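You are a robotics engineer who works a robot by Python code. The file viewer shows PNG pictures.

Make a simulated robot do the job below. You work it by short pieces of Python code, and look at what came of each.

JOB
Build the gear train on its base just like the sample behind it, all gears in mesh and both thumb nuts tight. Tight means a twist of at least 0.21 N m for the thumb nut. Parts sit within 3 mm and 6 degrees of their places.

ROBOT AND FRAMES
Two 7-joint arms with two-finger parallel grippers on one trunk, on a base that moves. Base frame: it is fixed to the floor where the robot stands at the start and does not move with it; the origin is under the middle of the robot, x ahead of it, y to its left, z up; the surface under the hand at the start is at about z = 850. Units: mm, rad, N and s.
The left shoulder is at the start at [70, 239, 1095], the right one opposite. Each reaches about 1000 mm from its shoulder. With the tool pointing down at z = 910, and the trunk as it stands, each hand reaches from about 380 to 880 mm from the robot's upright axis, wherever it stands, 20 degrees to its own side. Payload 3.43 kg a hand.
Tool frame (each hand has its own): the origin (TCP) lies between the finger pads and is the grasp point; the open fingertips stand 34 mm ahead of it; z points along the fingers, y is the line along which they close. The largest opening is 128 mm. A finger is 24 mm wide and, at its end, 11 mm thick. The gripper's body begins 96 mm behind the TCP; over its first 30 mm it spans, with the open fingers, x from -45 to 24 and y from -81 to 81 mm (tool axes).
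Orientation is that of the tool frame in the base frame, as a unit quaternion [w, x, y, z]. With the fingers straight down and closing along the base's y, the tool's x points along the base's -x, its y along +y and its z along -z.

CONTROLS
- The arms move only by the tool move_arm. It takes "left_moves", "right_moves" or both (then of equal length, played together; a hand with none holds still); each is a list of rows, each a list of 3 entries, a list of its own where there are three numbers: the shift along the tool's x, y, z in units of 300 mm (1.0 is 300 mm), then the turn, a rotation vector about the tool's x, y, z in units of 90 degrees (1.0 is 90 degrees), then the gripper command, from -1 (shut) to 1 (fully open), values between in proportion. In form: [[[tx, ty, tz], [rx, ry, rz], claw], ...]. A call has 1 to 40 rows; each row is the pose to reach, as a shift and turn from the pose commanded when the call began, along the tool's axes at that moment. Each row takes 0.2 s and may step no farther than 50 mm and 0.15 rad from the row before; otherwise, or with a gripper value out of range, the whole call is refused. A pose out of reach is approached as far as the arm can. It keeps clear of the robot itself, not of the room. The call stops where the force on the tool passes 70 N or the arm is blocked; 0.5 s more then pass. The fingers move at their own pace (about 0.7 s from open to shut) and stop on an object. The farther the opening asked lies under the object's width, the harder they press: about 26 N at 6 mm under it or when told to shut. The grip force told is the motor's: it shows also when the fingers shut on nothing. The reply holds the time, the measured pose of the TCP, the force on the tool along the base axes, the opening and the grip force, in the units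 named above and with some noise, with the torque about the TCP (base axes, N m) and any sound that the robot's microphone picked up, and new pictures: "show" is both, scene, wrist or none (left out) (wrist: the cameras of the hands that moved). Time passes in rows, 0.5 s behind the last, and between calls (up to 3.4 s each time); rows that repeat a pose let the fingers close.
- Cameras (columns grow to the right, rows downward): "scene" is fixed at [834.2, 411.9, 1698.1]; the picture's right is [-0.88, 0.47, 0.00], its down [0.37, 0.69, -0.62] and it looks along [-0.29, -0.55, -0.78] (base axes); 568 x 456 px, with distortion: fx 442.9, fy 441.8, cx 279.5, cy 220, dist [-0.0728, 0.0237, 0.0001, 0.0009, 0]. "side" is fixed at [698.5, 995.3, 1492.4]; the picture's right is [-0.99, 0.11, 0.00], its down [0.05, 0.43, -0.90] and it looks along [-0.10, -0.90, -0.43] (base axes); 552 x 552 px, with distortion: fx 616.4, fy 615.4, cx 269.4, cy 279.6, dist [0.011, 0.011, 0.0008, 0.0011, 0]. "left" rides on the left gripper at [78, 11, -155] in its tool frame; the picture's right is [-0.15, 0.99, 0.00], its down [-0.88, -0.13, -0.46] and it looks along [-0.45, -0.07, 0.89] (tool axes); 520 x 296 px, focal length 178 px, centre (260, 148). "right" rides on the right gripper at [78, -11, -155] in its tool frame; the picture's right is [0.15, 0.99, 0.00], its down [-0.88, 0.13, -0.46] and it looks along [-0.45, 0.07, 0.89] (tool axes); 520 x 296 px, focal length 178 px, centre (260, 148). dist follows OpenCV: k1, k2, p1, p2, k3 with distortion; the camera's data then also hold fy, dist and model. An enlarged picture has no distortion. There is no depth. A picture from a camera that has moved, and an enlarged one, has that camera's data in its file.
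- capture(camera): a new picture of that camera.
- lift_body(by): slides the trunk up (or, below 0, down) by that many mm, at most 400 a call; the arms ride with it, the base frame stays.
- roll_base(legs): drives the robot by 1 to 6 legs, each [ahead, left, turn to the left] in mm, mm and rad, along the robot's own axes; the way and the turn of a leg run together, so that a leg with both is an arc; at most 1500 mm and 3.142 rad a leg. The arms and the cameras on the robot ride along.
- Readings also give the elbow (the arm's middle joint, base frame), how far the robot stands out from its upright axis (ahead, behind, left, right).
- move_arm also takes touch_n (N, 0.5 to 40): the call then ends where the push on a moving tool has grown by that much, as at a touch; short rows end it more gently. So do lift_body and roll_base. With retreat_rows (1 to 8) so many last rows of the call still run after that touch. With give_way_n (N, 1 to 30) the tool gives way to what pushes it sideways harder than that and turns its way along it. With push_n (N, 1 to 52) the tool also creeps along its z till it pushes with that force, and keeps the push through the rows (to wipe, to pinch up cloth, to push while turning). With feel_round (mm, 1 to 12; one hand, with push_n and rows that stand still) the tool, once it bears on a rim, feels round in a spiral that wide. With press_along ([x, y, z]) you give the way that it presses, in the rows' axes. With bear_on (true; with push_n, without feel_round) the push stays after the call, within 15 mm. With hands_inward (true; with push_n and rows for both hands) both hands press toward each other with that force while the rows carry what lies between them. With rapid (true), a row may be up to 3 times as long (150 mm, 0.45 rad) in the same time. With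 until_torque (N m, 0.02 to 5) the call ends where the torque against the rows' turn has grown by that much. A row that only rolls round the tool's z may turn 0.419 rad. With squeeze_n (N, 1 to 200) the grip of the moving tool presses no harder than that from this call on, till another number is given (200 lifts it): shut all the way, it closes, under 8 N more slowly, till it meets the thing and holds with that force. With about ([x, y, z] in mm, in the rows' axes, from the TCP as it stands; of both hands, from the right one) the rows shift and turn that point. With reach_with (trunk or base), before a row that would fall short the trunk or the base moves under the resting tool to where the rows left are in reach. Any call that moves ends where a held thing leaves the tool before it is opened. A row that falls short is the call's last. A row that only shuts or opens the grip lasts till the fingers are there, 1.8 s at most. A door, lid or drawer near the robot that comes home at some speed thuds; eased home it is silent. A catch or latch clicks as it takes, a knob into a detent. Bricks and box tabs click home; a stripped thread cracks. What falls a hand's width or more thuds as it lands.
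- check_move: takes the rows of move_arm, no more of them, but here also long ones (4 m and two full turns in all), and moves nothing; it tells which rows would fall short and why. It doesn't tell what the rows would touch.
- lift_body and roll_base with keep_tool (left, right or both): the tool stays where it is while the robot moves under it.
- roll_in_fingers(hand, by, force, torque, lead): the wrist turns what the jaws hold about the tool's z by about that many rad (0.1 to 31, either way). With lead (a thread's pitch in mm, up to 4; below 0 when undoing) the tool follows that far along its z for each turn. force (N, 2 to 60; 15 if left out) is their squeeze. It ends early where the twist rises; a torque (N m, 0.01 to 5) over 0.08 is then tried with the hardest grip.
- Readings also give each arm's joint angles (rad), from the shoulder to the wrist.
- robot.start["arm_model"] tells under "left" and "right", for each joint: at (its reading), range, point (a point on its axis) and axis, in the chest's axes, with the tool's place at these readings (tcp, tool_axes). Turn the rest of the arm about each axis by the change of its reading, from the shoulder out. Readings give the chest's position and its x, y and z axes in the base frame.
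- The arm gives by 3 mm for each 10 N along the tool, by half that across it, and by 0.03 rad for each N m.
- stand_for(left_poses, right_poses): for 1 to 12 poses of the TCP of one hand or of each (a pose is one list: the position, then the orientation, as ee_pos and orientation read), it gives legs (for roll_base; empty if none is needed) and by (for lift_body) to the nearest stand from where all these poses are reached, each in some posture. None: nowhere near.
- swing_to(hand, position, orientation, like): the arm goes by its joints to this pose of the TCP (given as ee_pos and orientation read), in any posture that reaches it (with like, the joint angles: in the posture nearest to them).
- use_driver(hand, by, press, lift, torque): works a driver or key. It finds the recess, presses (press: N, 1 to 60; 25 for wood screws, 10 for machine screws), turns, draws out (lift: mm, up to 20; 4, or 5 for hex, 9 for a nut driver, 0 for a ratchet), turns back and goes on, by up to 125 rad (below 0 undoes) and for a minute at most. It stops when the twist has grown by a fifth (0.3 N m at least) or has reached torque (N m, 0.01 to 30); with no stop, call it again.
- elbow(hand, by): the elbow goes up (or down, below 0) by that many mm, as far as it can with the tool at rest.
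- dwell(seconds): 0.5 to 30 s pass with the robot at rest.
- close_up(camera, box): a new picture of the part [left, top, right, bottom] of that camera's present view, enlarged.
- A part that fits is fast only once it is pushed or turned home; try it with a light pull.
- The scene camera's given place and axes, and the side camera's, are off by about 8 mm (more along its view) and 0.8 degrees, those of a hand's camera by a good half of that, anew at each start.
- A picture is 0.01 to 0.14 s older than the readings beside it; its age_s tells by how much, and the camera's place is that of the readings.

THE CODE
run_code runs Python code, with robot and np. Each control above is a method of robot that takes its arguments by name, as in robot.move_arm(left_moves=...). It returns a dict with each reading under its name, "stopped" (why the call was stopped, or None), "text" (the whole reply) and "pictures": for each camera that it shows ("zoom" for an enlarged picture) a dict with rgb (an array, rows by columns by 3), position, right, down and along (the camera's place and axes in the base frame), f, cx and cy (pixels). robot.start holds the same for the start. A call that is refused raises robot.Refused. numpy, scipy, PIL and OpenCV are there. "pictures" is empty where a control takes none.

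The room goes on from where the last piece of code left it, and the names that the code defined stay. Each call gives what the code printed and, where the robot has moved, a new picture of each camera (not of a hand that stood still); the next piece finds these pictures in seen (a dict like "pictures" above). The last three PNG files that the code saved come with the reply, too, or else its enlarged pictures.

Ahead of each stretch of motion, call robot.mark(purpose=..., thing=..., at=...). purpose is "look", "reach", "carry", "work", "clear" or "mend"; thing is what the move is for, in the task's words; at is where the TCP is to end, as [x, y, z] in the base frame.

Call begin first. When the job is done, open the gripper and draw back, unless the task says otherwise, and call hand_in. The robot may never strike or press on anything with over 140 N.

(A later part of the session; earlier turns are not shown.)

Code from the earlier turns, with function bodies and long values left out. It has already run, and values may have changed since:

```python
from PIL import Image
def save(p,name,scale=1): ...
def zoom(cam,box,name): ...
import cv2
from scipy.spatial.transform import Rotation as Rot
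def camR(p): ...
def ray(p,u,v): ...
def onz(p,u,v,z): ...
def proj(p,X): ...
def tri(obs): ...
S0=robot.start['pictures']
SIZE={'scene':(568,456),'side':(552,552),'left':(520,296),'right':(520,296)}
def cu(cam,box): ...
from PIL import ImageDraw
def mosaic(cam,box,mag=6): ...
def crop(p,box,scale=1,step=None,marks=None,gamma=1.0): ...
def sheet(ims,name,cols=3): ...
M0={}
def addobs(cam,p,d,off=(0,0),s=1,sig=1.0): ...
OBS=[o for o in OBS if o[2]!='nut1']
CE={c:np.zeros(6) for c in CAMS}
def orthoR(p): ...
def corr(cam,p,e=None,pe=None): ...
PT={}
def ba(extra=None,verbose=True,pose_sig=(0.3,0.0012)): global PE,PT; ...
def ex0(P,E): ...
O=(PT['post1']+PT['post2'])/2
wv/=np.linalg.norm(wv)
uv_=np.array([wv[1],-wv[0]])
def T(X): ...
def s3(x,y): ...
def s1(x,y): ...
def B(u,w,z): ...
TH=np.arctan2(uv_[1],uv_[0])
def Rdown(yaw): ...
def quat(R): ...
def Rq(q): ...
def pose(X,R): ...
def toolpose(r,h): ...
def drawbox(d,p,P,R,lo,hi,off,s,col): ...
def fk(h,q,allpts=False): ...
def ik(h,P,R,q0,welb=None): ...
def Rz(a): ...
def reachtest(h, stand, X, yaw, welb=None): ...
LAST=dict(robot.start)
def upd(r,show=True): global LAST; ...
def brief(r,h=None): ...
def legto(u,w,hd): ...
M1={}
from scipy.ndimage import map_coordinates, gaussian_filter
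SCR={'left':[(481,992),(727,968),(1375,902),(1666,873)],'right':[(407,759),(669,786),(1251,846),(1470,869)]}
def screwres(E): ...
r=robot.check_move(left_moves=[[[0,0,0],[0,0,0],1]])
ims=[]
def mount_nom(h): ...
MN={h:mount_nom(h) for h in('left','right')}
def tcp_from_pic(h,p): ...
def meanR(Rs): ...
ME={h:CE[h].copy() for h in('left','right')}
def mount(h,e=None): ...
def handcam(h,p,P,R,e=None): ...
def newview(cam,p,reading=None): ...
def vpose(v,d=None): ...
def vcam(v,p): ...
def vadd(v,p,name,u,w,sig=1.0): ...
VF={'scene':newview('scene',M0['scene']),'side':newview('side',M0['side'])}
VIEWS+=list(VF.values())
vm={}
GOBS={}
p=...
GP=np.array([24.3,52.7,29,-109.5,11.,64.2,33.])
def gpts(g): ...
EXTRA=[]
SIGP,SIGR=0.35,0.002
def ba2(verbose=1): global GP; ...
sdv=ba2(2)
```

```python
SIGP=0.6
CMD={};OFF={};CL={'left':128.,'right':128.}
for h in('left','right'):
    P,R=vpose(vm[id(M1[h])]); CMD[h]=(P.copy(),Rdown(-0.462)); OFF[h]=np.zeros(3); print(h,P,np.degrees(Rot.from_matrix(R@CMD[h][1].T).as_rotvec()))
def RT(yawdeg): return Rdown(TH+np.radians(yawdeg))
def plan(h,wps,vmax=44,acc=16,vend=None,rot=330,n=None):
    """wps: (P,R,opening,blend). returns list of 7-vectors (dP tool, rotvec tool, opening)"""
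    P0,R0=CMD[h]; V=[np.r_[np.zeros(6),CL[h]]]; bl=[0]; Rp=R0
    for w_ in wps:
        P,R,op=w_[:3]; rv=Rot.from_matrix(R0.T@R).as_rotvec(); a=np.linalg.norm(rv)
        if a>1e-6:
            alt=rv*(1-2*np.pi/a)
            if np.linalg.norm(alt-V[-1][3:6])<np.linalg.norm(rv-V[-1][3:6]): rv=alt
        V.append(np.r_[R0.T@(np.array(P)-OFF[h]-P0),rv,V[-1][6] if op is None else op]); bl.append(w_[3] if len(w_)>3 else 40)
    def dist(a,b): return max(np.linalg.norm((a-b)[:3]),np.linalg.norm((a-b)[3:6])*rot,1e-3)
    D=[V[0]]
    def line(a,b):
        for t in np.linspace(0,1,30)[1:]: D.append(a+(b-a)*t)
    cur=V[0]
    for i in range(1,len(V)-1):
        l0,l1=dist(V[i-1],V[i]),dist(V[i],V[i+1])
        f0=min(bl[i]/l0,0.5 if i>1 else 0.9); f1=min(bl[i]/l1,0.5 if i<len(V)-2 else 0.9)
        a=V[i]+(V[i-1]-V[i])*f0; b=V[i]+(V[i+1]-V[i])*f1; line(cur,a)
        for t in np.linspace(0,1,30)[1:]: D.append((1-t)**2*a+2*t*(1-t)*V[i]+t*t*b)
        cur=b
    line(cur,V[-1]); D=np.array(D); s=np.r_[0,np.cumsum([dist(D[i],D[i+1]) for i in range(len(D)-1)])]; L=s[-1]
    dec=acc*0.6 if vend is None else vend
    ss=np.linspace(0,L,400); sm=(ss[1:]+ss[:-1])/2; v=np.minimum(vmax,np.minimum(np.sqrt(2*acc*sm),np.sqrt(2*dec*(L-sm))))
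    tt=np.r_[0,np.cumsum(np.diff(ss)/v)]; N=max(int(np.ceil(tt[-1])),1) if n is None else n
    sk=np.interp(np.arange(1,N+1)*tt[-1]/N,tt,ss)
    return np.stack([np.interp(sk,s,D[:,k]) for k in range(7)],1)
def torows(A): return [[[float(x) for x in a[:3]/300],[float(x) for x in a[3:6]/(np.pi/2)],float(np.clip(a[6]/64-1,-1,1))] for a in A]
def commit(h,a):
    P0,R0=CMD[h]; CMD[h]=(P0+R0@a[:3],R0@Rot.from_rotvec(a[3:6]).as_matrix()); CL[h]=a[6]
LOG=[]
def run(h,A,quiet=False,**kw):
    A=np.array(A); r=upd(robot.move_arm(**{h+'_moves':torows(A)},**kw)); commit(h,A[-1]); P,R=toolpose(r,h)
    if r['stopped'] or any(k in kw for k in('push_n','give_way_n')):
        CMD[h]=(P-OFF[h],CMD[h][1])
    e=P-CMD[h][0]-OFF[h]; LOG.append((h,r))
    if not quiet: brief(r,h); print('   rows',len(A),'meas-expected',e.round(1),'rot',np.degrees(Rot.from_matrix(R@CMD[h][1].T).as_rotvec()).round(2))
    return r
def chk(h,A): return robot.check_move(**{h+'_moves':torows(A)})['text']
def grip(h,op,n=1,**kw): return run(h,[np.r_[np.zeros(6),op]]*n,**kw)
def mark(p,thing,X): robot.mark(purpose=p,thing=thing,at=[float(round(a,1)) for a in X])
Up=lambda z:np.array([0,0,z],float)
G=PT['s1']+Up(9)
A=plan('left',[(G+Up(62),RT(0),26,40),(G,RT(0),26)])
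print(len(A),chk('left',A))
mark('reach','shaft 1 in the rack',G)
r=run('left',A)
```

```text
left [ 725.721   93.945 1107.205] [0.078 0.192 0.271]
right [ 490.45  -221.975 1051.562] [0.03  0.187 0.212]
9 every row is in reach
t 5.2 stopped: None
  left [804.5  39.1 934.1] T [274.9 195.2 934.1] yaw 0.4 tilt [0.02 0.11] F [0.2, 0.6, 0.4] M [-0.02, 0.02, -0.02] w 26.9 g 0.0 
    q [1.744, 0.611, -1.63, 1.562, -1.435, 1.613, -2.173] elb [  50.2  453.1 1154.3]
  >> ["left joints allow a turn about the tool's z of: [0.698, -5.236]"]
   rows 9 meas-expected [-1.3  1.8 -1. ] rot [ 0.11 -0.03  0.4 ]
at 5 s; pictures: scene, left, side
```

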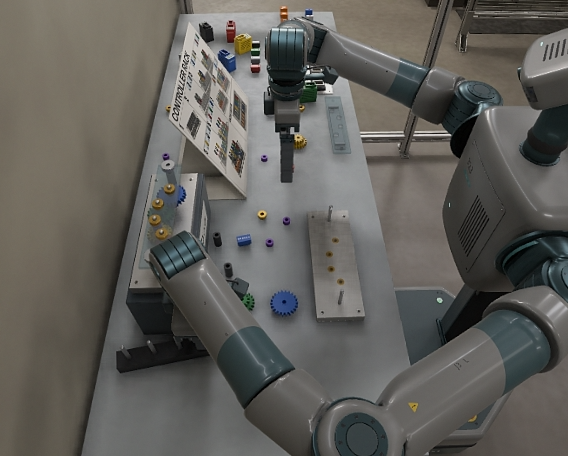

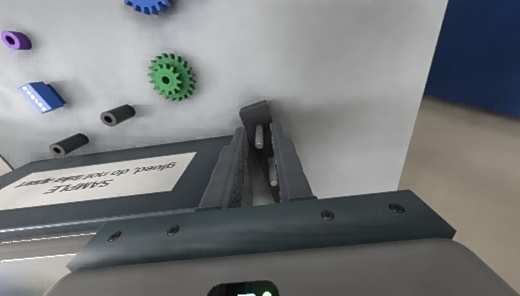

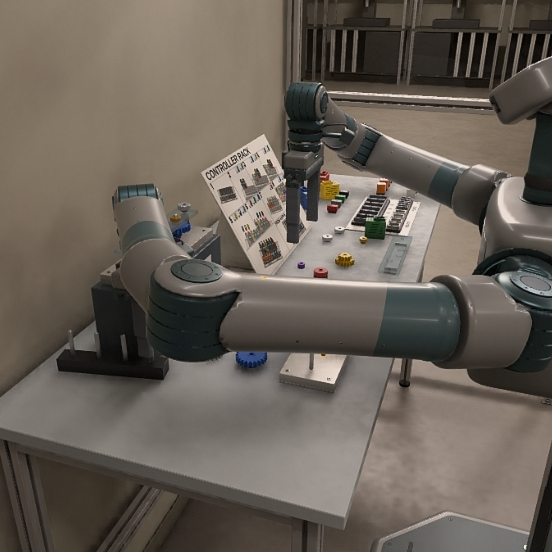

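```python
def zoomat(cam,c,X,mag=6):
    """c: best camera estimate at full-picture scale; returns zoom around world point X"""
    W,H=SIZE[cam]; u,v=proj(c,X)[0]; w,h=W/mag,H/mag
    x=min(max(u-w/2,0),W-w); y=min(max(v-h/2,0),H-h)
    return cu(cam,[x,y,x+w,y+h])
def rect(c,X,half,res=0.1):
    """top-down view in table axes on plane z=X[2]; image x=+w(left), image y=+u(away) like hand camera"""
    n=int(2*half/res); g=(np.arange(n)+0.5)*res-half
    Wg,Ug=np.meshgrid(g,g); P=np.array(X)[None,:]+np.c_[Ug.ravel()[:,None]*uv_+Wg.ravel()[:,None]*wv,np.zeros(n*n)]
    uv=proj(c,P)-0.5
    return cv2.remap(c['rgb'],uv[:,0].reshape(n,n).astype(np.float32),uv[:,1].reshape(n,n).astype(np.float32),cv2.INTER_CUBIC)
def circpts(X,r,a): return np.array(X)[None,:]+r*np.c_[np.cos(a)[:,None]*uv_+np.sin(a)[:,None]*wv,np.zeros(len(a))]
def fitcirc(c,X,r,search=2.5,arc=None,rfree=0.5,pol=0,res=0.1):
    half=r+search+rfree+1.5; im=rect(c,X,half,res); f=gaussian_filter(im.astype(np.float32),(1.3,1.3,0))
    a=np.linspace(0,2*np.pi,72,endpoint=False) if arc is None else np.radians(np.concatenate([np.arange(x,y,4.) for x,y in arc]))
    def score(du,dw,rr):
        du,dw,rr=[np.atleast_1d(z)[:,None] for z in(du,dw,rr)]; o=[]
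        for s in(-0.25,0.25):
            yy=(du+(rr+s)*np.cos(a)+half)/res-.5; xx=(dw+(rr+s)*np.sin(a)+half)/res-.5
            o.append(np.stack([map_coordinates(f[...,k],[yy,xx],order=1,mode='nearest') for k in range(3)],-1))
        d=o[1]-o[0]
        g=np.linalg.norm(d,axis=-1) if pol==0 else np.maximum(pol*d.sum(-1)/1.7,0)
        return np.sqrt(g+1).mean(1)
    g=np.arange(-search,search+.01,0.2); rs=np.arange(r-rfree,r+rfree+.01,0.2) if rfree else np.array([r])
    DU,DW,RR=[z.ravel() for z in np.meshgrid(g,g,rs)]; k=score(DU,DW,RR).argmax(); b=(DU[k],DW[k],RR[k])
    g=np.arange(-.24,.25,0.04); DU,DW,RR=[z.ravel() for z in np.meshgrid(b[0]+g,b[1]+g,b[2]+(g if rfree else np.zeros(1)))]; s=score(DU,DW,RR); k=s.argmax()
    du,dw,rr=DU[k],DW[k],RR[k]; Y=np.array(X)+np.r_[du*uv_+dw*wv,0]
    v=Image.fromarray((255*(im/255.)**0.7).astype(np.uint8)).resize((240,240),Image.BICUBIC); d=ImageDraw.Draw(v); sc_=240/(2*half)
    for t in a[::3]:
        x,y=(dw+rr*np.sin(t)+half)*sc_,(du+rr*np.cos(t)+half)*sc_; d.ellipse([x-1,y-1,x+1,y+1],fill=(0,255,255))
    return Y,rr,s[k],v
FEAT={'h1':(7.5,0),'h2':(7.5,0),'h3':(7.5,0),'h4':(7.5,0),'scrA':(2.0,1),'scrB':(2.0,1),'scrC':(2.0,1),'scrD':(2.0,1),'pu1':(4.2,1),'pu2':(4.2,1),'pu3':(4.2,1),'pu4':(4.2,1),'bu1':(4.2,0),'bu2':(4.2,0),'sl1':(4.3,1),'sl2':(4.3,1),'green':(4.2,1),'blue':(4.2,1),'red':(4.2,1),'yellow':(4.2,1),'nut1':(4.2,1),'nut2':(4.2,1),'s1':(3.2,0),'s2':(3.2,0),'s3':(3.2,0),'s4':(3.2,0),'post1':(3.4,0),'post2':(3.4,0)}
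def look(h,names,reading=True,extra=[],search=3,out='a1.png'):
    p0=robot.capture(camera=h)['pictures'][h]; v=newview(h,p0,LAST if reading else None); v['p0']=p0; ims=[]; v['z']={}
    print('diff',v.get('diff'))
    for n in names:
        c=vcam(v,p0); u,w=proj(c,PT[n])[0]
        if not(3<u<517 and 3<w<293): print(n,'outside'); continue
        z=zoomat(h,c,PT[n]); c=vcam(v,z); v['z'][n]=z
        Y,rr,s,im=fitcirc(c,PT[n],FEAT[n][0],search,pol=FEAT[n][1]); vadd(v,z,n,*proj(c,Y)[0],0.8)
        ImageDraw.Draw(im).text((3,3),'%s r%.2f s%.1f'%(n,rr,s),fill=(255,255,0)); ims.append(im); print(' ',n,(T(Y)-T(PT[n]))[:2],round(rr,2),round(s,1))
    if ims: sheet(ims,out,6)
    return v
v=look('left',['green','sl1','sl2','pu2'])
z=zoomat('left',vcam(v,v['p0']),PT['s1']); c=vcam(v,z)
crop(z,[100,0,420,296],3,20,marks=proj(c,[PT['s1'],PT['s1']-Up(25),PT['s1']-Up(51)]),gamma=0.7).save('a2.png')
```

```text
diff (array([ 1.139, -1.096,  0.07 ]), array([ 0.003, -0.001, -0.001]))
  green [-0.1  0.2] 4.54 9.9
  sl1 [ 0.2 -0.4] 4.72 9.2
  sl2 [-0.1 -0.1] 4.72 9.6
  pu2 [-0.2  0. ] 4.62 11.3
at 5 s; pictures: a1.png, a2.png
```

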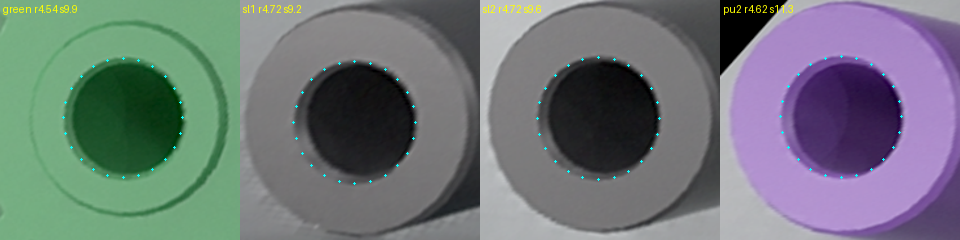

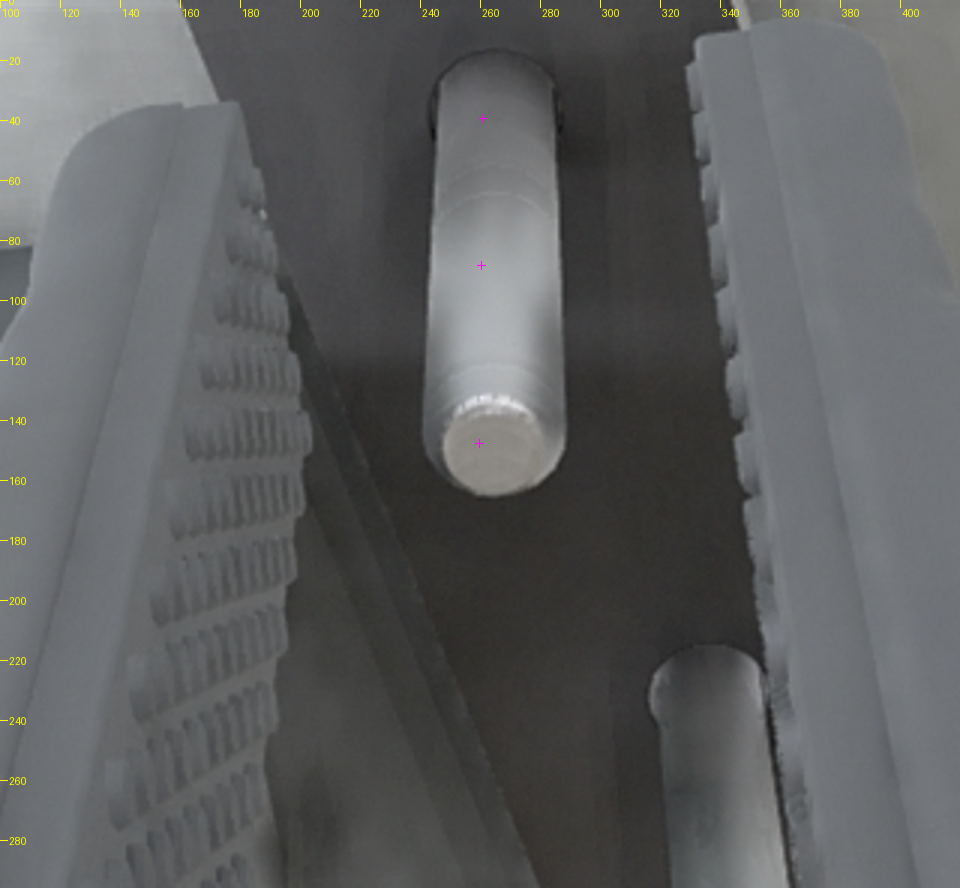

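```python
vadd(v,z,'s1',264.3,149,0.8); VIEWS.append(v)
for n in FEAT:
    if FEAT[n][0] in(4.2,4.3): FEAT[n]=(4.65,FEAT[n][1])
sdv=ba2()
P,R=vpose(v); print('pose',P,T(P),'off',P-CMD['left'][0],np.degrees(Rot.from_matrix(R@CMD['left'][1].T).as_rotvec()),'shaft in tool',R.T@(PT['s1']-P))
for n in ('h1','h2','h3','h4','s1','s2','s3','s4'): print(n,PT[n].round(1),T(PT[n]),sdv[n].round(2))
r=grip('left',0)
H=PT['h1']+Up(72-25+34+14)
P0=CMD['left'][0]
A=plan('left',[(P0+Up(75),RT(0),0,35),(B(60,-30,P0[2]+70),RT(0),0,50),(H+Up(25),RT(0),0,25),(H,RT(0),0)],acc=12)
print(len(A),chk('left',A))
print(np.array([T(CMD['left'][0]+CMD['left'][1]@a[:3]) for a in A]))
```

```text
cost 175.6 GP [  23.75   52.78   28.94 -105.21   11.65   64.42   33.26]
scene [ -0.29  -2.41 -13.27] [-0.02 -0.4  -0.6 ] sd [1.14 0.96 1.12] [0.04 0.07 0.06]
side [-1.11  4.61 -4.32] [-0.05  0.19 -0.01] sd [1.04 1.22 1.2 ] [0.04 0.05 0.06]
left [ 0.92 -1.27  3.67] [-0.21  0.03 -0.17] sd [0.12 0.4  0.98] [0.07 0.04 0.03]
right [-0.17 -1.    6.37] [ 0.24  0.13 -0.06] sd [0.11 0.4  0.97] [0.08 0.04 0.03]
  left 5 rms 0.36 [] [-0.13 -0.33 -0.39] [0.3 0.2 0.4]
pose [804.943  38.224 933.746] [275.7 194.7 933.7] off [-0.81   0.974 -1.399] [ 0.201 -0.029  0.402] shaft in tool [-1.282 -0.262  7.74 ]
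h1 [442.5 -61.7 868.2] [ -8.1 -52.  868.2] [0.43 0.29 1.03]
h2 [475.4 -34.6 868.2] [  9.9 -13.3 868.2] [0.42 0.28 1.03]
h3 [492.7   1.7 868.3] [  9.8  26.9 868.3] [0.42 0.27 1.03]
h4 [491.   39.3 868.2] [ -7.9  60.1 868.2] [0.43 0.29 1.03]
s1 [806.   37.5 926. ] [276.9 194.4 926. ] [0.44 0.31 1.04]
s2 [854.4  25.1 926.6] [325.9 204.1 926.6] [0.48 0.41 1.08]
s3 [902.9  12.4 926.4] [375.2 213.7 926.4] [0.51 0.43 1.09]
s4 [951.3   0.  926.8] [424.1 223.4 926.8] [0.55 0.46 1.11]
t 5.8 stopped: None
  left [804.5  39.3 934.3] T [274.8 195.4 934.3] yaw 0.4 tilt [-0.09  0.14] F [1.0, 0.0, 0.1] M [-0.02, -0.01, -0.02] w 6.7 g 25.9 
    q [1.744, 0.611, -1.63, 1.562, -1.433, 1.613, -2.175] elb [  50.2  453.1 1154.3]
  >> ["left joints allow a turn about the tool's z of: [0.698, -5.236]"]
   rows 1 meas-expected [-1.3  2.  -0.8] rot [0.14 0.09 0.4 ]
16 every row is in reach
[[ 276.8  194.1  942.1]
 [ 276.8  194.1  959.7]
 [ 275.8  193.1  987.8]
 [ 256.   172.6 1009.5]
 [ 227.2  142.8 1009. ]
 [ 198.3  112.9 1008.3]
 [ 169.4   83.  1007.7]
 [ 140.5   53.2 1007. ]
 [ 111.6   23.3 1006.3]
 [  82.5   -6.  1005.4]
 [  53.6  -28.  1002.3]
 [  27.   -40.7  996.9]
 [   5.4  -47.6  990.3]
 [  -5.8  -51.3  978.1]
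 [  -8.   -52.   967.7]
 [  -8.1  -52.   963.2]]
at 6 s; pictures: scene, left, side
```

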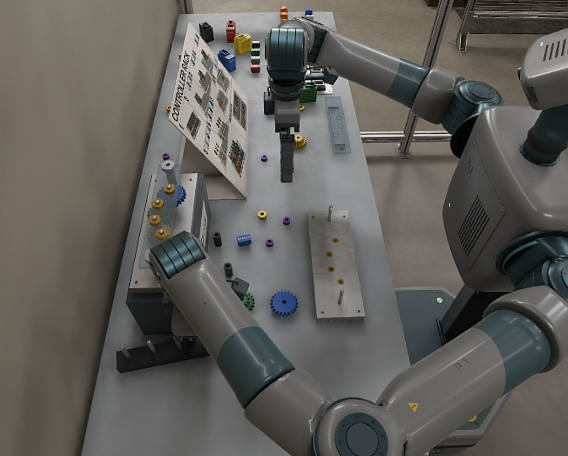

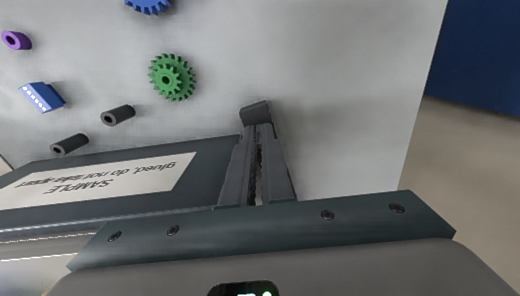

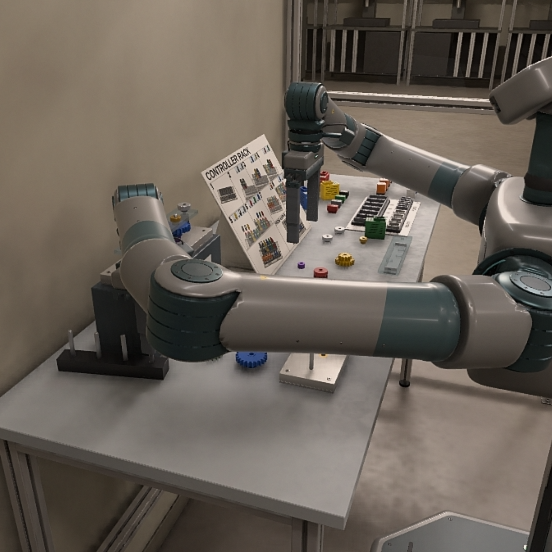

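```python
P,R=tcp_from_pic('left',seen['left']); print('pic tcp',P)
OFF['left']=np.array([-1.0,1.3,-1.1])
P0=CMD['left'][0]+OFF['left']
H=PT['h1']+Up(95)+np.r_[-1.3*uv_,0]
A=plan('left',[(P0+Up(75),RT(0),0,35),(H+Up(35),RT(0),0,35),(H,RT(0),0)],acc=12)
print(len(A),chk('left',A))
mark('carry','shaft 1 to base hole 1',H)
r=run('left',A)
```

```text
pic tcp [805.784  38.047 934.292]
16 every row is in reach
t 9.6 stopped: None
  left [440.8 -63.8 963.9] T [ -8.7 -54.6 963.9] yaw 0.4 tilt [-0.09  0.14] F [-0.2, 0.1, -1.1] M [0.0, 0.03, 0.02] w 6.7 g 26.3 
    q [1.899, 0.155, -1.557, 2.135, -1.264, 1.457, -1.161] elb [  89.4  265.5 1230.7]
  >> ["left joints allow a turn about the tool's z of: [1.92, -5.236]"]
   rows 16 meas-expected [-0.6 -2.7  0.7] rot [0.14 0.09 0.4 ]
at 10 s; pictures: scene, left, side
```

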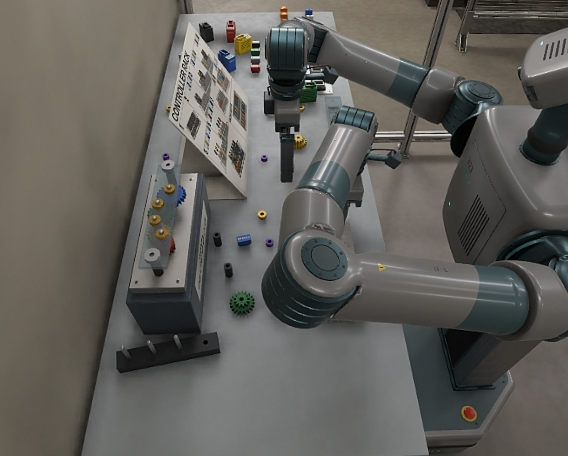

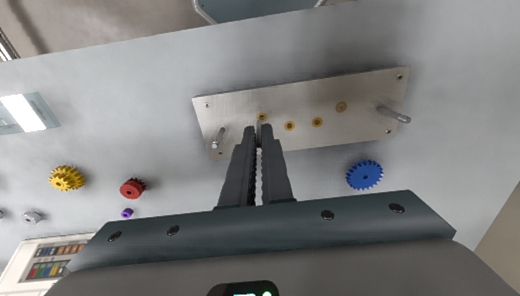

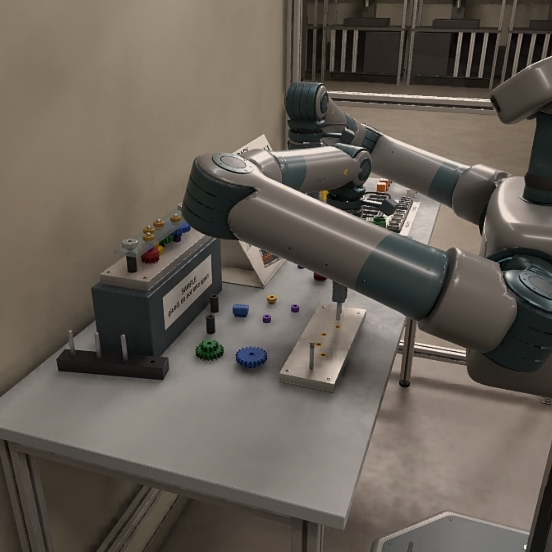

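```python
for h in CMD: CMD[h]=(CMD[h][0],Rz(np.radians(0.4))@CMD[h][1])
v=look('left',['h2','h3','h4','scrB','scrC','scrD','blue','red','yellow','pu3','post2'])
VIEWS.append(v); sdv=ba2(); P,R=vpose(v); print(P,T(P),R[:,2])
z=zoomat('left',vcam(v,v['p0']),PT['h1']); c=vcam(v,z)
zs=zoomat('side',corr('side',S0['side']),PT['h1']+Up(25)); cz=corr('side',zs)
pts=[PT['h1'],P+R@[-1.3,0,80],P+R@[-1.3,0,34]]
sheet([crop(z,[140,30,380,296],3,20,marks=proj(c,pts),gamma=0.7),crop(zs,[156,130,396,396],3,20,marks=proj(cz,pts),gamma=0.7)],'a2.png',2)
```

```text
diff (array([-0.23 , -0.703,  0.658]), array([ 0.002, -0.   ,  0.001]))
  h2 [0.2 0.4] 7.92 8.5
  h3 [0.2 0.4] 7.92 8.3
  h4 [0.1 0.4] 7.92 7.7
  scrB [ 0.4 -0.1] 2.06 16.6
  scrC [0.2 0.8] 2.06 9.6
  scrD [-0.1  0.6] 2.1 8.9
  blue [0.1 0.6] 4.23 7.4
  red [0.9 0.1] 4.19 8.9
  yellow [ 0.8 -1. ] 4.55 10.4
  pu3 [ 1.1 -0.1] 4.15 9.9
  post2 [0.2 0.6] 2.98 7.2
cost 183.3 GP [  23.74   52.72   28.91 -105.14   11.64   64.37   33.25]
scene [ -0.45  -2.38 -13.02] [-0.02 -0.4  -0.62] sd [1.12 0.94 1.09] [0.04 0.06 0.05]
side [-1.26  4.55 -3.96] [-0.05  0.19 -0.03] sd [0.98 1.19 1.14] [0.04 0.04 0.06]
left [ 0.92 -1.26  3.8 ] [-0.2   0.03 -0.17] sd [0.11 0.39 0.96] [0.07 0.03 0.03]
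right [-0.18 -0.99  6.5 ] [ 0.24  0.13 -0.06] sd [0.11 0.39 0.96] [0.07 0.04 0.03]
  left 11 rms 0.41 [] [-0.19 -0.15 -0.37] [ 0.3 -0.6 -1. ]
[440.494 -64.306 963.863] [ -8.8 -55.2 963.9] [-0.001  0.003 -1.   ]
at 10 s; pictures: a1.png, a2.png
```

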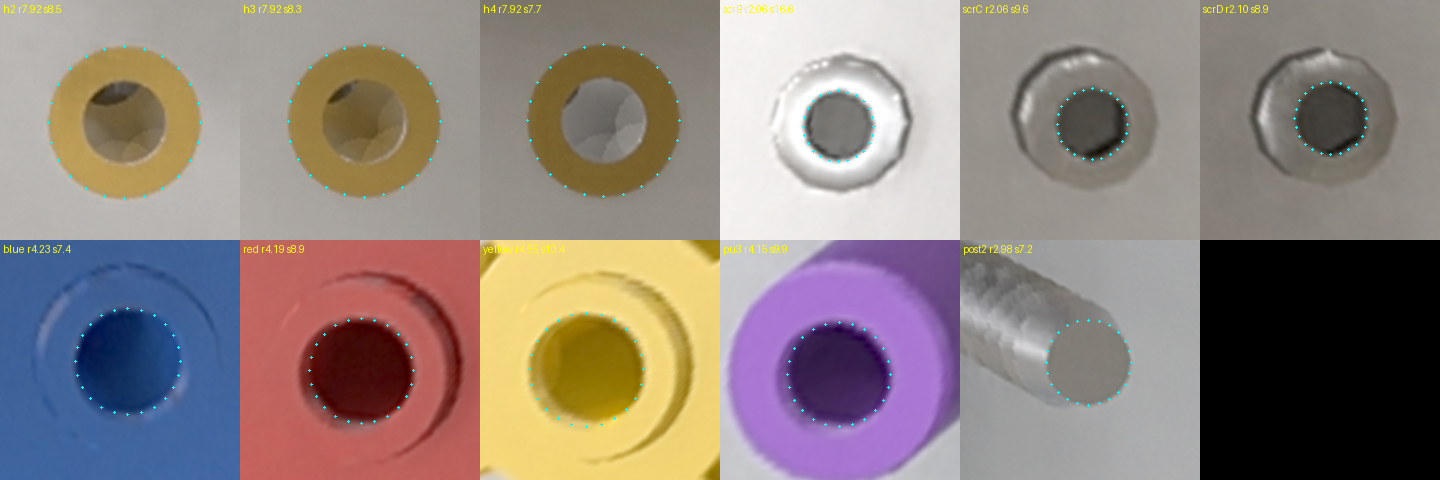

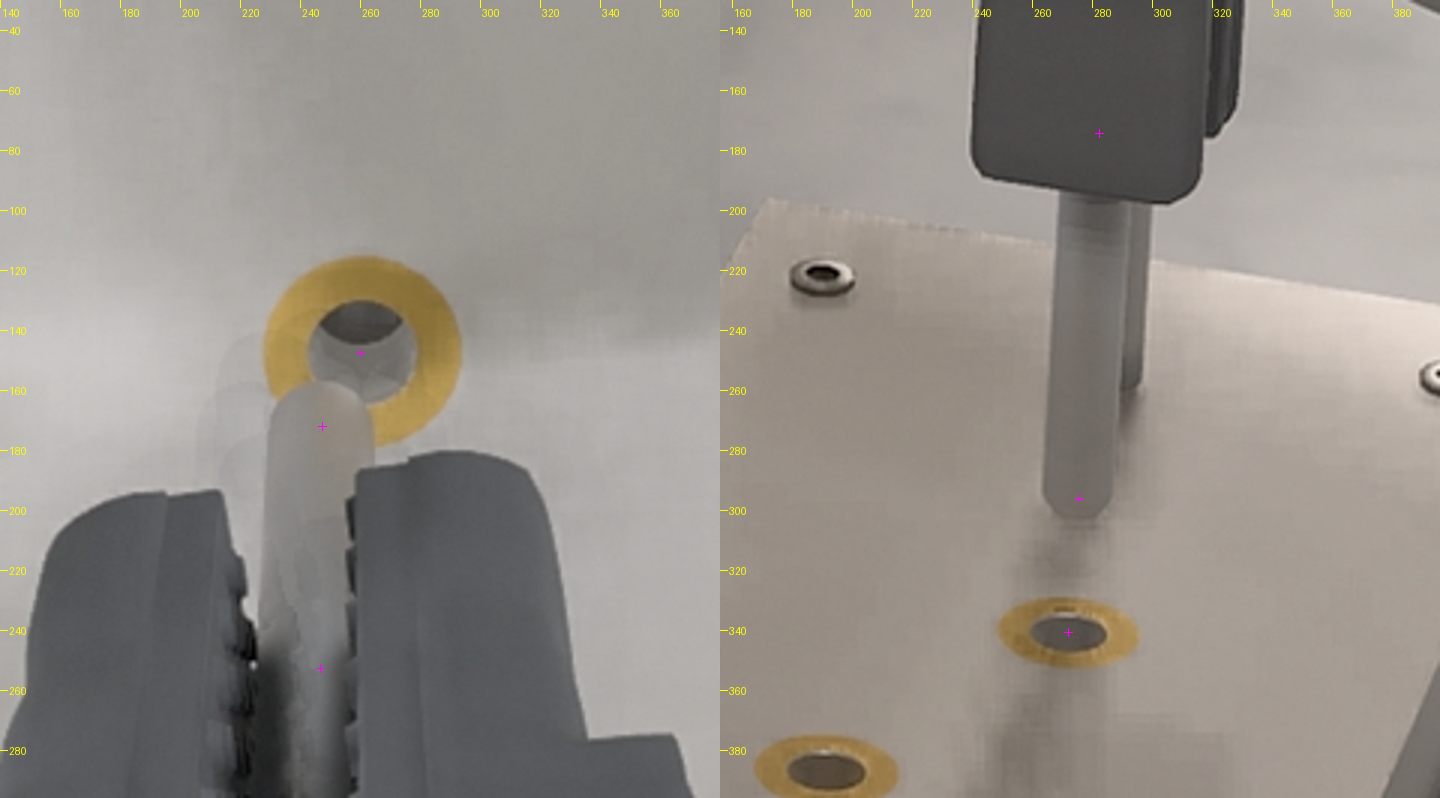

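```python
def sync(h,v):
    P,R=vpose(v); OFF[h]=P-CMD[h][0]; return P,R
def lin(h,pts,step=5,op=None,Rs=None):
    """straight pieces through true-TCP points, rows of about step mm"""
    P0,R0=CMD[h]; cur=np.r_[np.zeros(6),CL[h]]; A=[]
    for i,P in enumerate(pts):
        rv=cur[3:6] if Rs is None else Rot.from_matrix(R0.T@Rs[i]).as_rotvec()
        b=np.r_[R0.T@(np.array(P)-OFF[h]-P0),rv,CL[h] if op is None else op]; st=step[i] if np.ndim(step) else step
        n=max(1,int(np.ceil(max(np.linalg.norm((b-cur)[:3])/st,np.linalg.norm((b-cur)[3:6])/0.12))))
        A+=[cur+(b-cur)*k/n for k in range(1,n+1)]; cur=b
    return np.array(A)
P,R=sync('left',v); tip=R@[-1.3,0,81]; X=PT['h1']-tip
mark('carry','shaft 1 into base hole 1',X-Up(16))
r=run('left',lin('left',[X+Up(7),X-Up(19)]),touch_n=8)
print('depth',X[2]-r['left_ee_pos'][2])
```

```text
t 11.6 stopped: None
  left [442.9 -61.8 933.5] T [ -7.7 -51.9 933.5] yaw 0.3 tilt [-0.26  0.41] F [-1.5, 1.8, 6.6] M [0.12, 0.1, 0.03] w 6.7 g 26.0 
    q [1.855, 0.155, -1.609, 2.159, -1.328, 1.426, -1.145] elb [  94.2  265.6 1215.3]
  >> ["left joints allow a turn about the tool's z of: [1.92, -5.061]"]
   rows 8 meas-expected [ 1.4 -0.4  3.2] rot [ 0.41  0.26 -0.11]
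depth 15.807266671378443
at 12 s; pictures: scene, left, side
```

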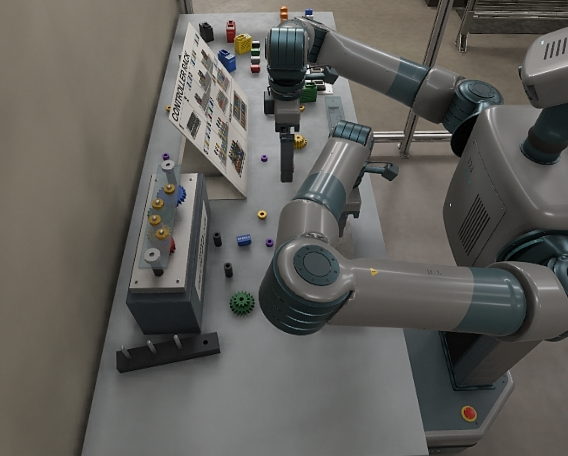

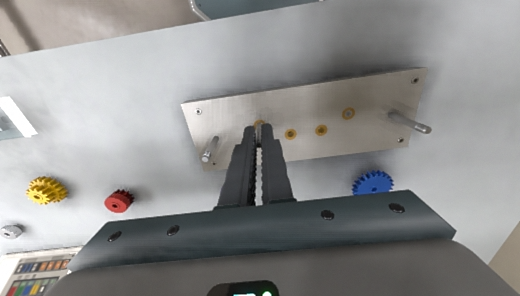

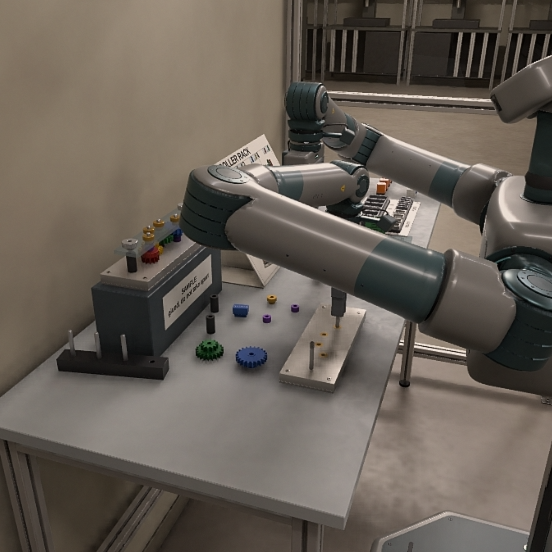

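```python
P=CMD['left'][0]+OFF['left']
mark('work','press shaft 1 home',P+Up(3))
r=run('left',lin('left',[P-Up(4.5)],2.5))
```

```text
t 12.2 stopped: None
  left [442.8 -61.6 933.4] T [ -7.9 -51.8 933.4] yaw 0.3 tilt [-0.29  0.3 ] F [-2.6, 1.3, 15.4] M [0.09, 0.14, 0.01] w 6.7 g 25.7 
    q [1.854, 0.157, -1.609, 2.159, -1.33, 1.424, -1.145] elb [  93.5  267.  1213.9]
  >> ["left joints allow a turn about the tool's z of: [1.92, -5.061]"]
   rows 2 meas-expected [ 1.3 -0.2  7.6] rot [ 0.3   0.29 -0.11]
at 12 s; pictures: scene, side
```

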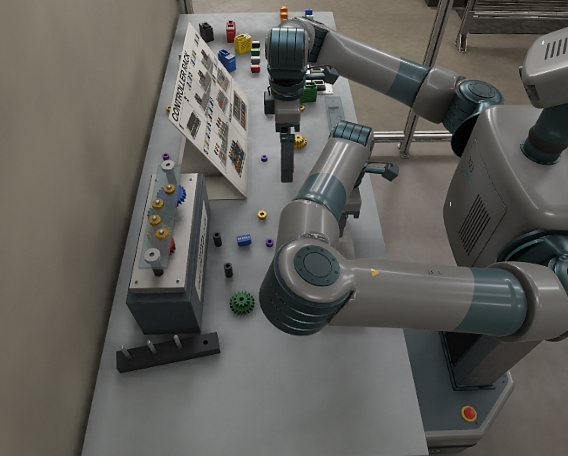

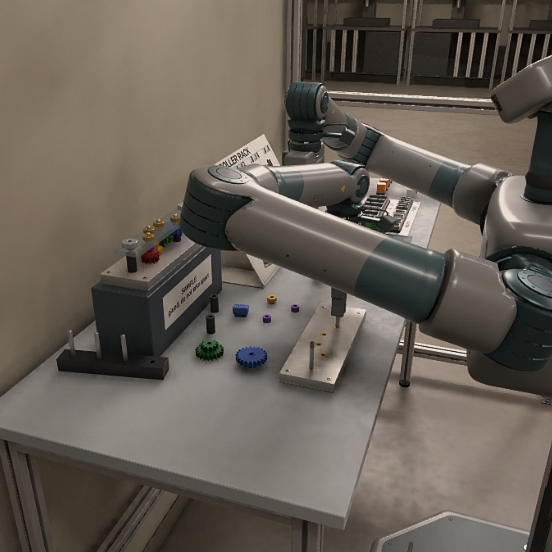

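```python
cs=corr('scene',M0['scene']); cd=corr('side',M0['side'])
def Tn(X): 
    X=np.atleast_2d(X); return np.c_[(X[:,:2]-O[:2])@uv_,(X[:,:2]-O[:2])@wv,X[:,2]]
for n,o in dict(ptn=[(cs,*s3(163,655)),(corr('side',S0['side']),201,172)],ptf=[(cs,*s3(266,129)),(corr('side',S0['side']),264,134)],btn=[(cs,*s1(446,719)),(cd,648,1006)],btb=[(cs,*s1(143,727)),(cd,308,951)],btf=[(cs,*s1(512,122)),(cd,1077,629)],pf=[(cs,*s3(578,1078)),(cd,1340,952)],rackb=[(cs,*s1(588,963)),(cd,739,1498)],clear1=[(cs,*s1(204,557)),(cd,443,723)],clear2=[(cs,*s1(411,76)),(cd,947,480)]).items():
    X,rr=tri(o); print(n,T(X),rr)
for n in('SB','SC','SD','Sn1','Sn2','Ss1'): print(n,T(PT[n]))
ZT=848.5
BOX={'table':((-130,-1220,800),(492,408,ZT)),'wall':((503,-2000,0),(700,2000,2500)),'box':((289,-163,ZT),(413,164,989)),'sbase':((301,-144,989),(402,146,1010)),'stop':((318,-132,1010),(385,134,1070)),'base':((-50,-144,ZT),(51,145,868.3)),'rackbase':((245,170,ZT),(460,250,875)),'term':((190,-82,ZT),(222,-44,874))}
CYL={}  # name:(radius,zlow) with top at PT[name]
for n in('s2','s3','s4','post1','post2'): CYL[n]=4
for n,r_ in dict(sl1=9,sl2=9,pu1=8.5,pu2=8.5,pu3=8.5,bu1=11,bu2=11,nut1=14,nut2=14,red=20,yellow=23,green=28,blue=31).items(): CYL[n]=r_
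def sdbox(Q,lo,hi):
    c=(np.array(lo)+hi)/2; e=(np.array(hi)-lo)/2; q=np.abs(Q-c)-e
    return np.linalg.norm(np.maximum(q,0),axis=1)+np.minimum(q.max(1),0)
PO=dict(foot=np.array([203.,ZT]),top=np.array([352.,1118.]),w=(-632,-200))
def sdposter(Q):
    a=PO['foot']; d=PO['top']-a; L=np.linalg.norm(d); d=d/L; n=np.array([d[1],-d[0]]); q=Q[:,[0,2]]-a
    return sdbox(np.c_[q@d,Q[:,1],q@n],(0,PO['w'][0],0),(L,PO['w'][1],5))
def boxpts(lo,hi,st=8):
    g=[np.linspace(a,b,max(2,int((b-a)/st)+1)) for a,b in zip(lo,hi)]; G=np.stack(np.meshgrid(*g),-1).reshape(-1,3)
    return G[((G==np.array(lo))|(G==np.array(hi))).any(1)]
def cylpts(r,z0,z1): return np.array([[r*np.cos(a),r*np.sin(a),z] for a in np.linspace(0,6.28,24,endpoint=False) for z in np.arange(z0,z1+1,12)])
HB=np.vstack([boxpts((-24,-61,-145),(24,61,-96)),boxpts((-46,-22,-150),(-24,22,-104)),cylpts(43,-200,-140),cylpts(58,-290,-190)])
def handpts(h,op):
    s=1 if h=='left' else -1; o=op/2; f=np.vstack([boxpts((-12,o,-8),(12,o+11,34),4),boxpts((-14,o,-96),(14,o+17,-8),6)])
    return np.vstack([f,f*[1,-1,1],HB,boxpts((40,min(-12*s,36*s),-200),(108,max(-12*s,36*s),-148))])
def dists(Q,skip=()):
    D={n:sdbox(Q,*b).min() for n,b in BOX.items()}; D['poster']=sdposter(Q).min()
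    for n,r_ in CYL.items():
        c=Tn(PT[n])[0]; q=np.c_[np.linalg.norm(Q[:,:2]-c[:2],axis=1)-r_,Q[:,2]-c[2]]; D[n]=(np.linalg.norm(np.maximum(q,0),axis=1)+np.minimum(q.max(1),0)).min()
    return {n:d for n,d in D.items() if n not in skip}
def clear(h,A,held=None,skip=(),show=15):
    P0,R0=CMD[h]; A=np.vstack([np.r_[np.zeros(6),CL[h]],A]); best={}
    for t in np.arange(0,len(A)-1+1e-6,0.34).tolist()+[len(A)-1]:
        i=min(int(t),len(A)-2); a=A[i]+(A[i+1]-A[i])*(t-i); P=P0+OFF[h]+R0@a[:3]; R=R0@Rot.from_rotvec(a[3:6]).as_matrix()
        H=handpts(h,a[6] if held is None else max(a[6],held[0]))
        if held is not None and len(held)>1: H=np.vstack([H,held[1]])
        for n,d in dists(Tn(H@R.T+P),skip).items():
            if d<best.get(n,(1e9,))[0]: best[n]=(round(float(d),1),round(t,1))
    print('clear',len(A)-1,{n:b for n,b in sorted(best.items(),key=lambda x:x[1]) if b[0]<show},'|',chk(h,A[1:]))
def chain(h,*fs):
    """join pieces; each f() plans from the CMD state left by the one before"""
    keep=(CMD[h],CL[h]); P0,R0=CMD[h]; out=[]
    for f in fs:
        A=f(); P1,R1=CMD[h]
        for a in A:
            P=P1+R1@a[:3]; R=R1@Rot.from_rotvec(a[3:6]).as_matrix(); rv=Rot.from_matrix(R0.T@R).as_rotvec(); an=np.linalg.norm(rv)
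            if an>1e-6 and out:
                alt=rv*(1-2*np.pi/an)
                if np.linalg.norm(alt-out[-1][3:6])<np.linalg.norm(rv-out[-1][3:6]): rv=alt
            out.append(np.r_[R0.T@(P-P0),rv,a[6]])
        commit(h,A[-1])
    CMD[h],CL[h]=keep; return np.array(out)
def still(op,n=1): return np.array([np.r_[np.zeros(6),op]]*n)
def here(h): return CMD[h][0]+OFF[h]
PT['S1']=PT['h1']+Up(57.7); CYL['S1']=4
Pn=np.array([*(PT['h1']-tip)[:2],933.4]); G=PT['s2']+Up(8)
OFF['left']=OFF['left']+np.r_[0.5,-0.2,0]
A=chain('left',lambda:lin('left',[Pn],10),lambda:still(26),lambda:plan('left',[(Pn+Up(60),RT(0),26,28),(B(215,195,995),RT(0),26,70),(G+Up(55),RT(0),26,25),(G,RT(0),26)]))
clear('left',A,held=(8,))
```

```text
ptn [ 352.7 -200.6 1115.7] [1.0, 1.0]
ptf [ 354.7 -624.5 1114.1] [0.5, 0.5]
btn [293.2 162.2 986.4] [0.2, 0.2]
btb [411.3 161.9 985.2] [0.1, 0.1]
btf [ 292.4 -159.1  989. ] [0.3, 0.3]
pf [ 203.8 -203.3  849.3] [1.1, 1.1]
rackb [249.7 207.3 849.6] [0.2, 0.2]
clear1 [ 376.7  127.5 1052.6] [0.1, 0.1]
clear2 [ 326.3 -125.1 1054.4] [0.1, 0.1]
SB [ 314.1 -123.9 1009.3]
SC [ 389.8  132.9 1009.3]
SD [ 313.7  132.8 1009.2]
Sn1 [ 352.2 -110.6 1068.6]
Sn2 [ 351.7  112.6 1068.5]
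Ss1 [ 342.1  -51.4 1066.8]
clear 18 {'S1': (-0.1, 0.3), 'stop': (9.0, 15.3), 's2': (9.0, 18), 'box': (9.4, 14.6)} | every row is in reach
at 12 s; pictures: scene, side
```

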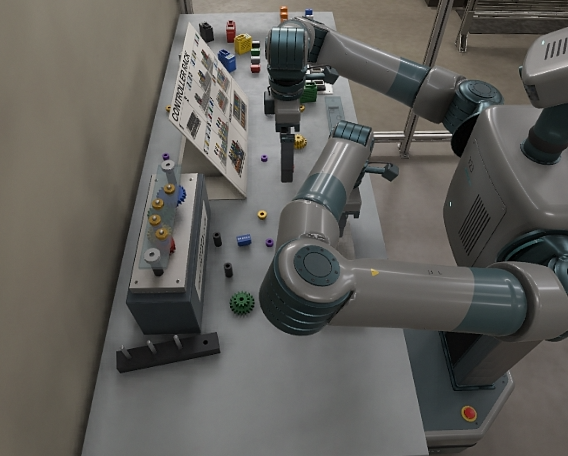

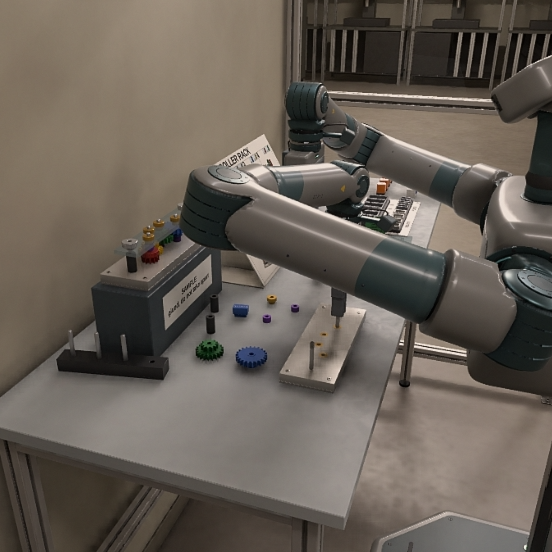

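```python
mark('clear','shaft 1',Pn)
r=run('left',chain('left',lambda:lin('left',[Pn],10),lambda:still(26)))
A=plan('left',[(Pn+Up(60),RT(0),26,28),(B(215,200,995),RT(0),26,70),(G+Up(55),RT(0),26,25),(G,RT(0),26)])
clear('left',A)
mark('reach','shaft 2 in the rack',G)
r=run('left',A)
def shaftview(h,n,names):
    v=look(h,names+[n]); P,R=vpose(v); c=vcam(v,v['z'][n]); u,w,_=v['obs'][n]; Y=onz(c,u*c['f']+c['cx'],w*c['f']+c['cy'],PT[n][2])
    v['top']=R.T@(Y-P); print('shaft top in tool',v['top']); return v
FEAT.update({n:(2.9,0) for n in('s1','s2','s3','s4','post1','post2')}); FEAT.update({n:(7.95,0) for n in('h1','h2','h3','h4')})
v=shaftview('left','s2',['green','sl1','sl2','pu2'])
```

```text
t 13.0 stopped: None
  left [442.9 -61.4 933.8] T [ -7.8 -51.6 933.8] yaw 0.3 tilt [-0.29  0.3 ] F [-0.5, 0.1, -0.6] M [0.03, -0.02, 0.0] w 26.2 g 0.0 
    q [1.855, 0.157, -1.606, 2.162, -1.328, 1.426, -1.143] elb [  98.4  265.4 1213.4]
  >> ["left joints allow a turn about the tool's z of: [1.92, -5.236]"]
   rows 2 meas-expected [ 1.4 -0.   0.4] rot [ 0.3   0.29 -0.11]
clear 16 {'S1': (8.8, 0.0), 's2': (9.0, 16), 'stop': (9.1, 13.6), 'box': (9.9, 12.9)} | every row is in reach
t 16.7 stopped: None
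  left [855.4  25.8 934.6] T [326.5 205.2 934.6] yaw -0.2 tilt [-0.26  0.41] F [0.6, -0.1, -0.1] M [-0.01, -0.01, 0.03] w 26.2 g 0.0 
    q [1.724, 0.541, -1.627, 1.333, -1.45, 1.627, -2.34] elb [  66.9  422.1 1153.3]
  >> ["left joints allow a turn about the tool's z of: [0.524, -5.411]"]
   rows 16 meas-expected [1.1 0.7 0. ] rot [ 0.41  0.26 -0.18]
diff (array([ 0.935,  0.054, -0.734]), array([-0.001,  0.002,  0.001]))
  green [-0.2 -0.4] 4.55 10.0
  sl1 [-0.5  0.2] 4.71 12.8
  sl2 [-0.4 -0.2] 4.71 12.1
pu2 outside
  s2 [ 0.  -0.6] 2.92 8.7
shaft top in tool [ 1.04  -2.022  7.656]
at 17 s; pictures: scene, left, side, a1.png
```

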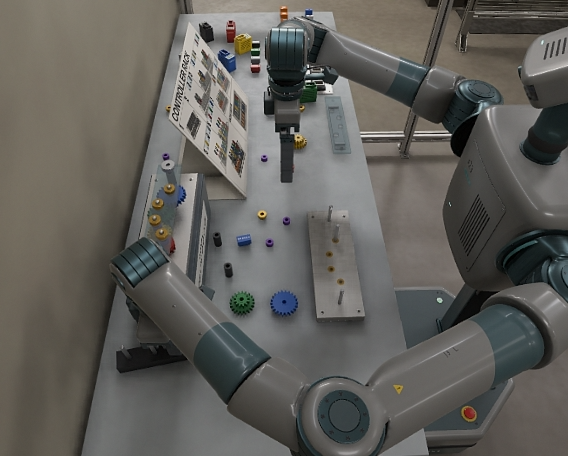

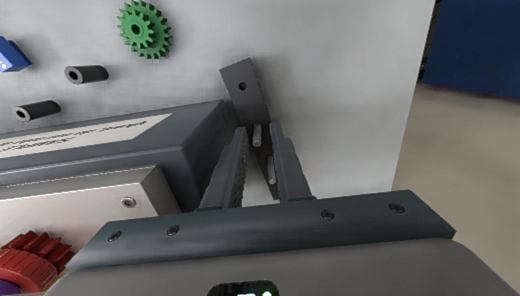

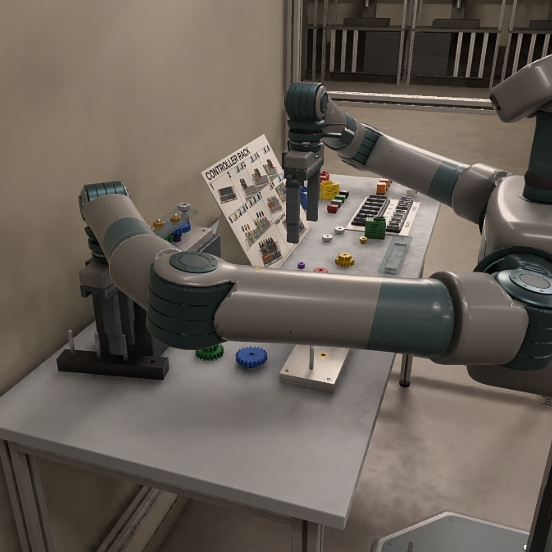

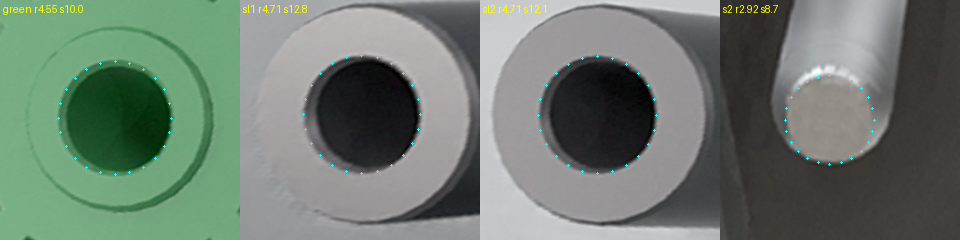

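```python
ROFF={'left':np.eye(3),'right':np.eye(3)}
_plan,_lin=plan,lin
def plan(h,wps,**k): return _plan(h,[(w_[0],ROFF[h].T@w_[1])+tuple(w_[2:]) for w_ in wps],**k)
def lin(h,pts,step=5,op=None,Rs=None): return _lin(h,pts,step,op,None if Rs is None else [ROFF[h].T@R for R in Rs])
def sync(h,v):
    P,R=vpose(v); OFF[h]=P-CMD[h][0]; ROFF[h]=R@CMD[h][1].T
    print('pose',T(P),'OFF',OFF[h].round(1),'ROFF',np.degrees(Rot.from_matrix(ROFF[h]).as_rotvec()).round(2)); return P,R
def hereR(h): return ROFF[h]@CMD[h][1]
def shaft_take(v,n,hole):
    VIEWS.append(v); ba2(0); P,R=sync('left',v); top=R.T@(PT[n]-P); print('top',top)
    P1=P+R@[0,top[1],0]
    r=run('left',chain('left',lambda:lin('left',[P1],5,op=14),lambda:still(0)))
    CYL.pop(n); tipt=np.array([top[0],0,top[2]+73.3])
    H=PT[hole]-RT(0)@tipt+Up(13)
    A=plan('left',[(P1+Up(68),hereR('left'),0,30),(B(220,205,1008),RT(0),0,70),(H+Up(42),RT(0),0,35),(H,RT(0),0)],acc=13)
    return A,H,tipt
A,H,tipt=shaft_take(v,'s2','h2')
clear('left',A,held=(8,cylpts(4,34,82)))
```

```text
pose [327.  205.9 934.3] OFF [ 0.4 -1.  -0.7] ROFF [ 0.33  0.35 -0.11]
top [ 1.083 -1.997  7.654]
t 17.5 stopped: None
  left [854.5  24.3 933.7] T [326.4 203.5 933.7] yaw -0.2 tilt [0.27 0.17] F [-0.2, -0.3, 0.2] M [0.05, 0.05, -0.02] w 6.4 g 25.9 
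    q [1.724, 0.541, -1.627, 1.344, -1.456, 1.621, -2.332] elb [  66.9  422.1 1153.3]
  >> ["left joints allow a turn about the tool's z of: [0.524, -5.411]"]
   rows 2 meas-expected [-0.7 -0.1 -0.6] rot [ 0.17 -0.27 -0.18]
clear 16 {'rackbase': (-11.9, 1.0), 'table': (3.8, 0.0), 'stop': (8.9, 2.4), 'base': (12.1, 16)} | every row is in reach
at 17 s; pictures: scene, left, side
```

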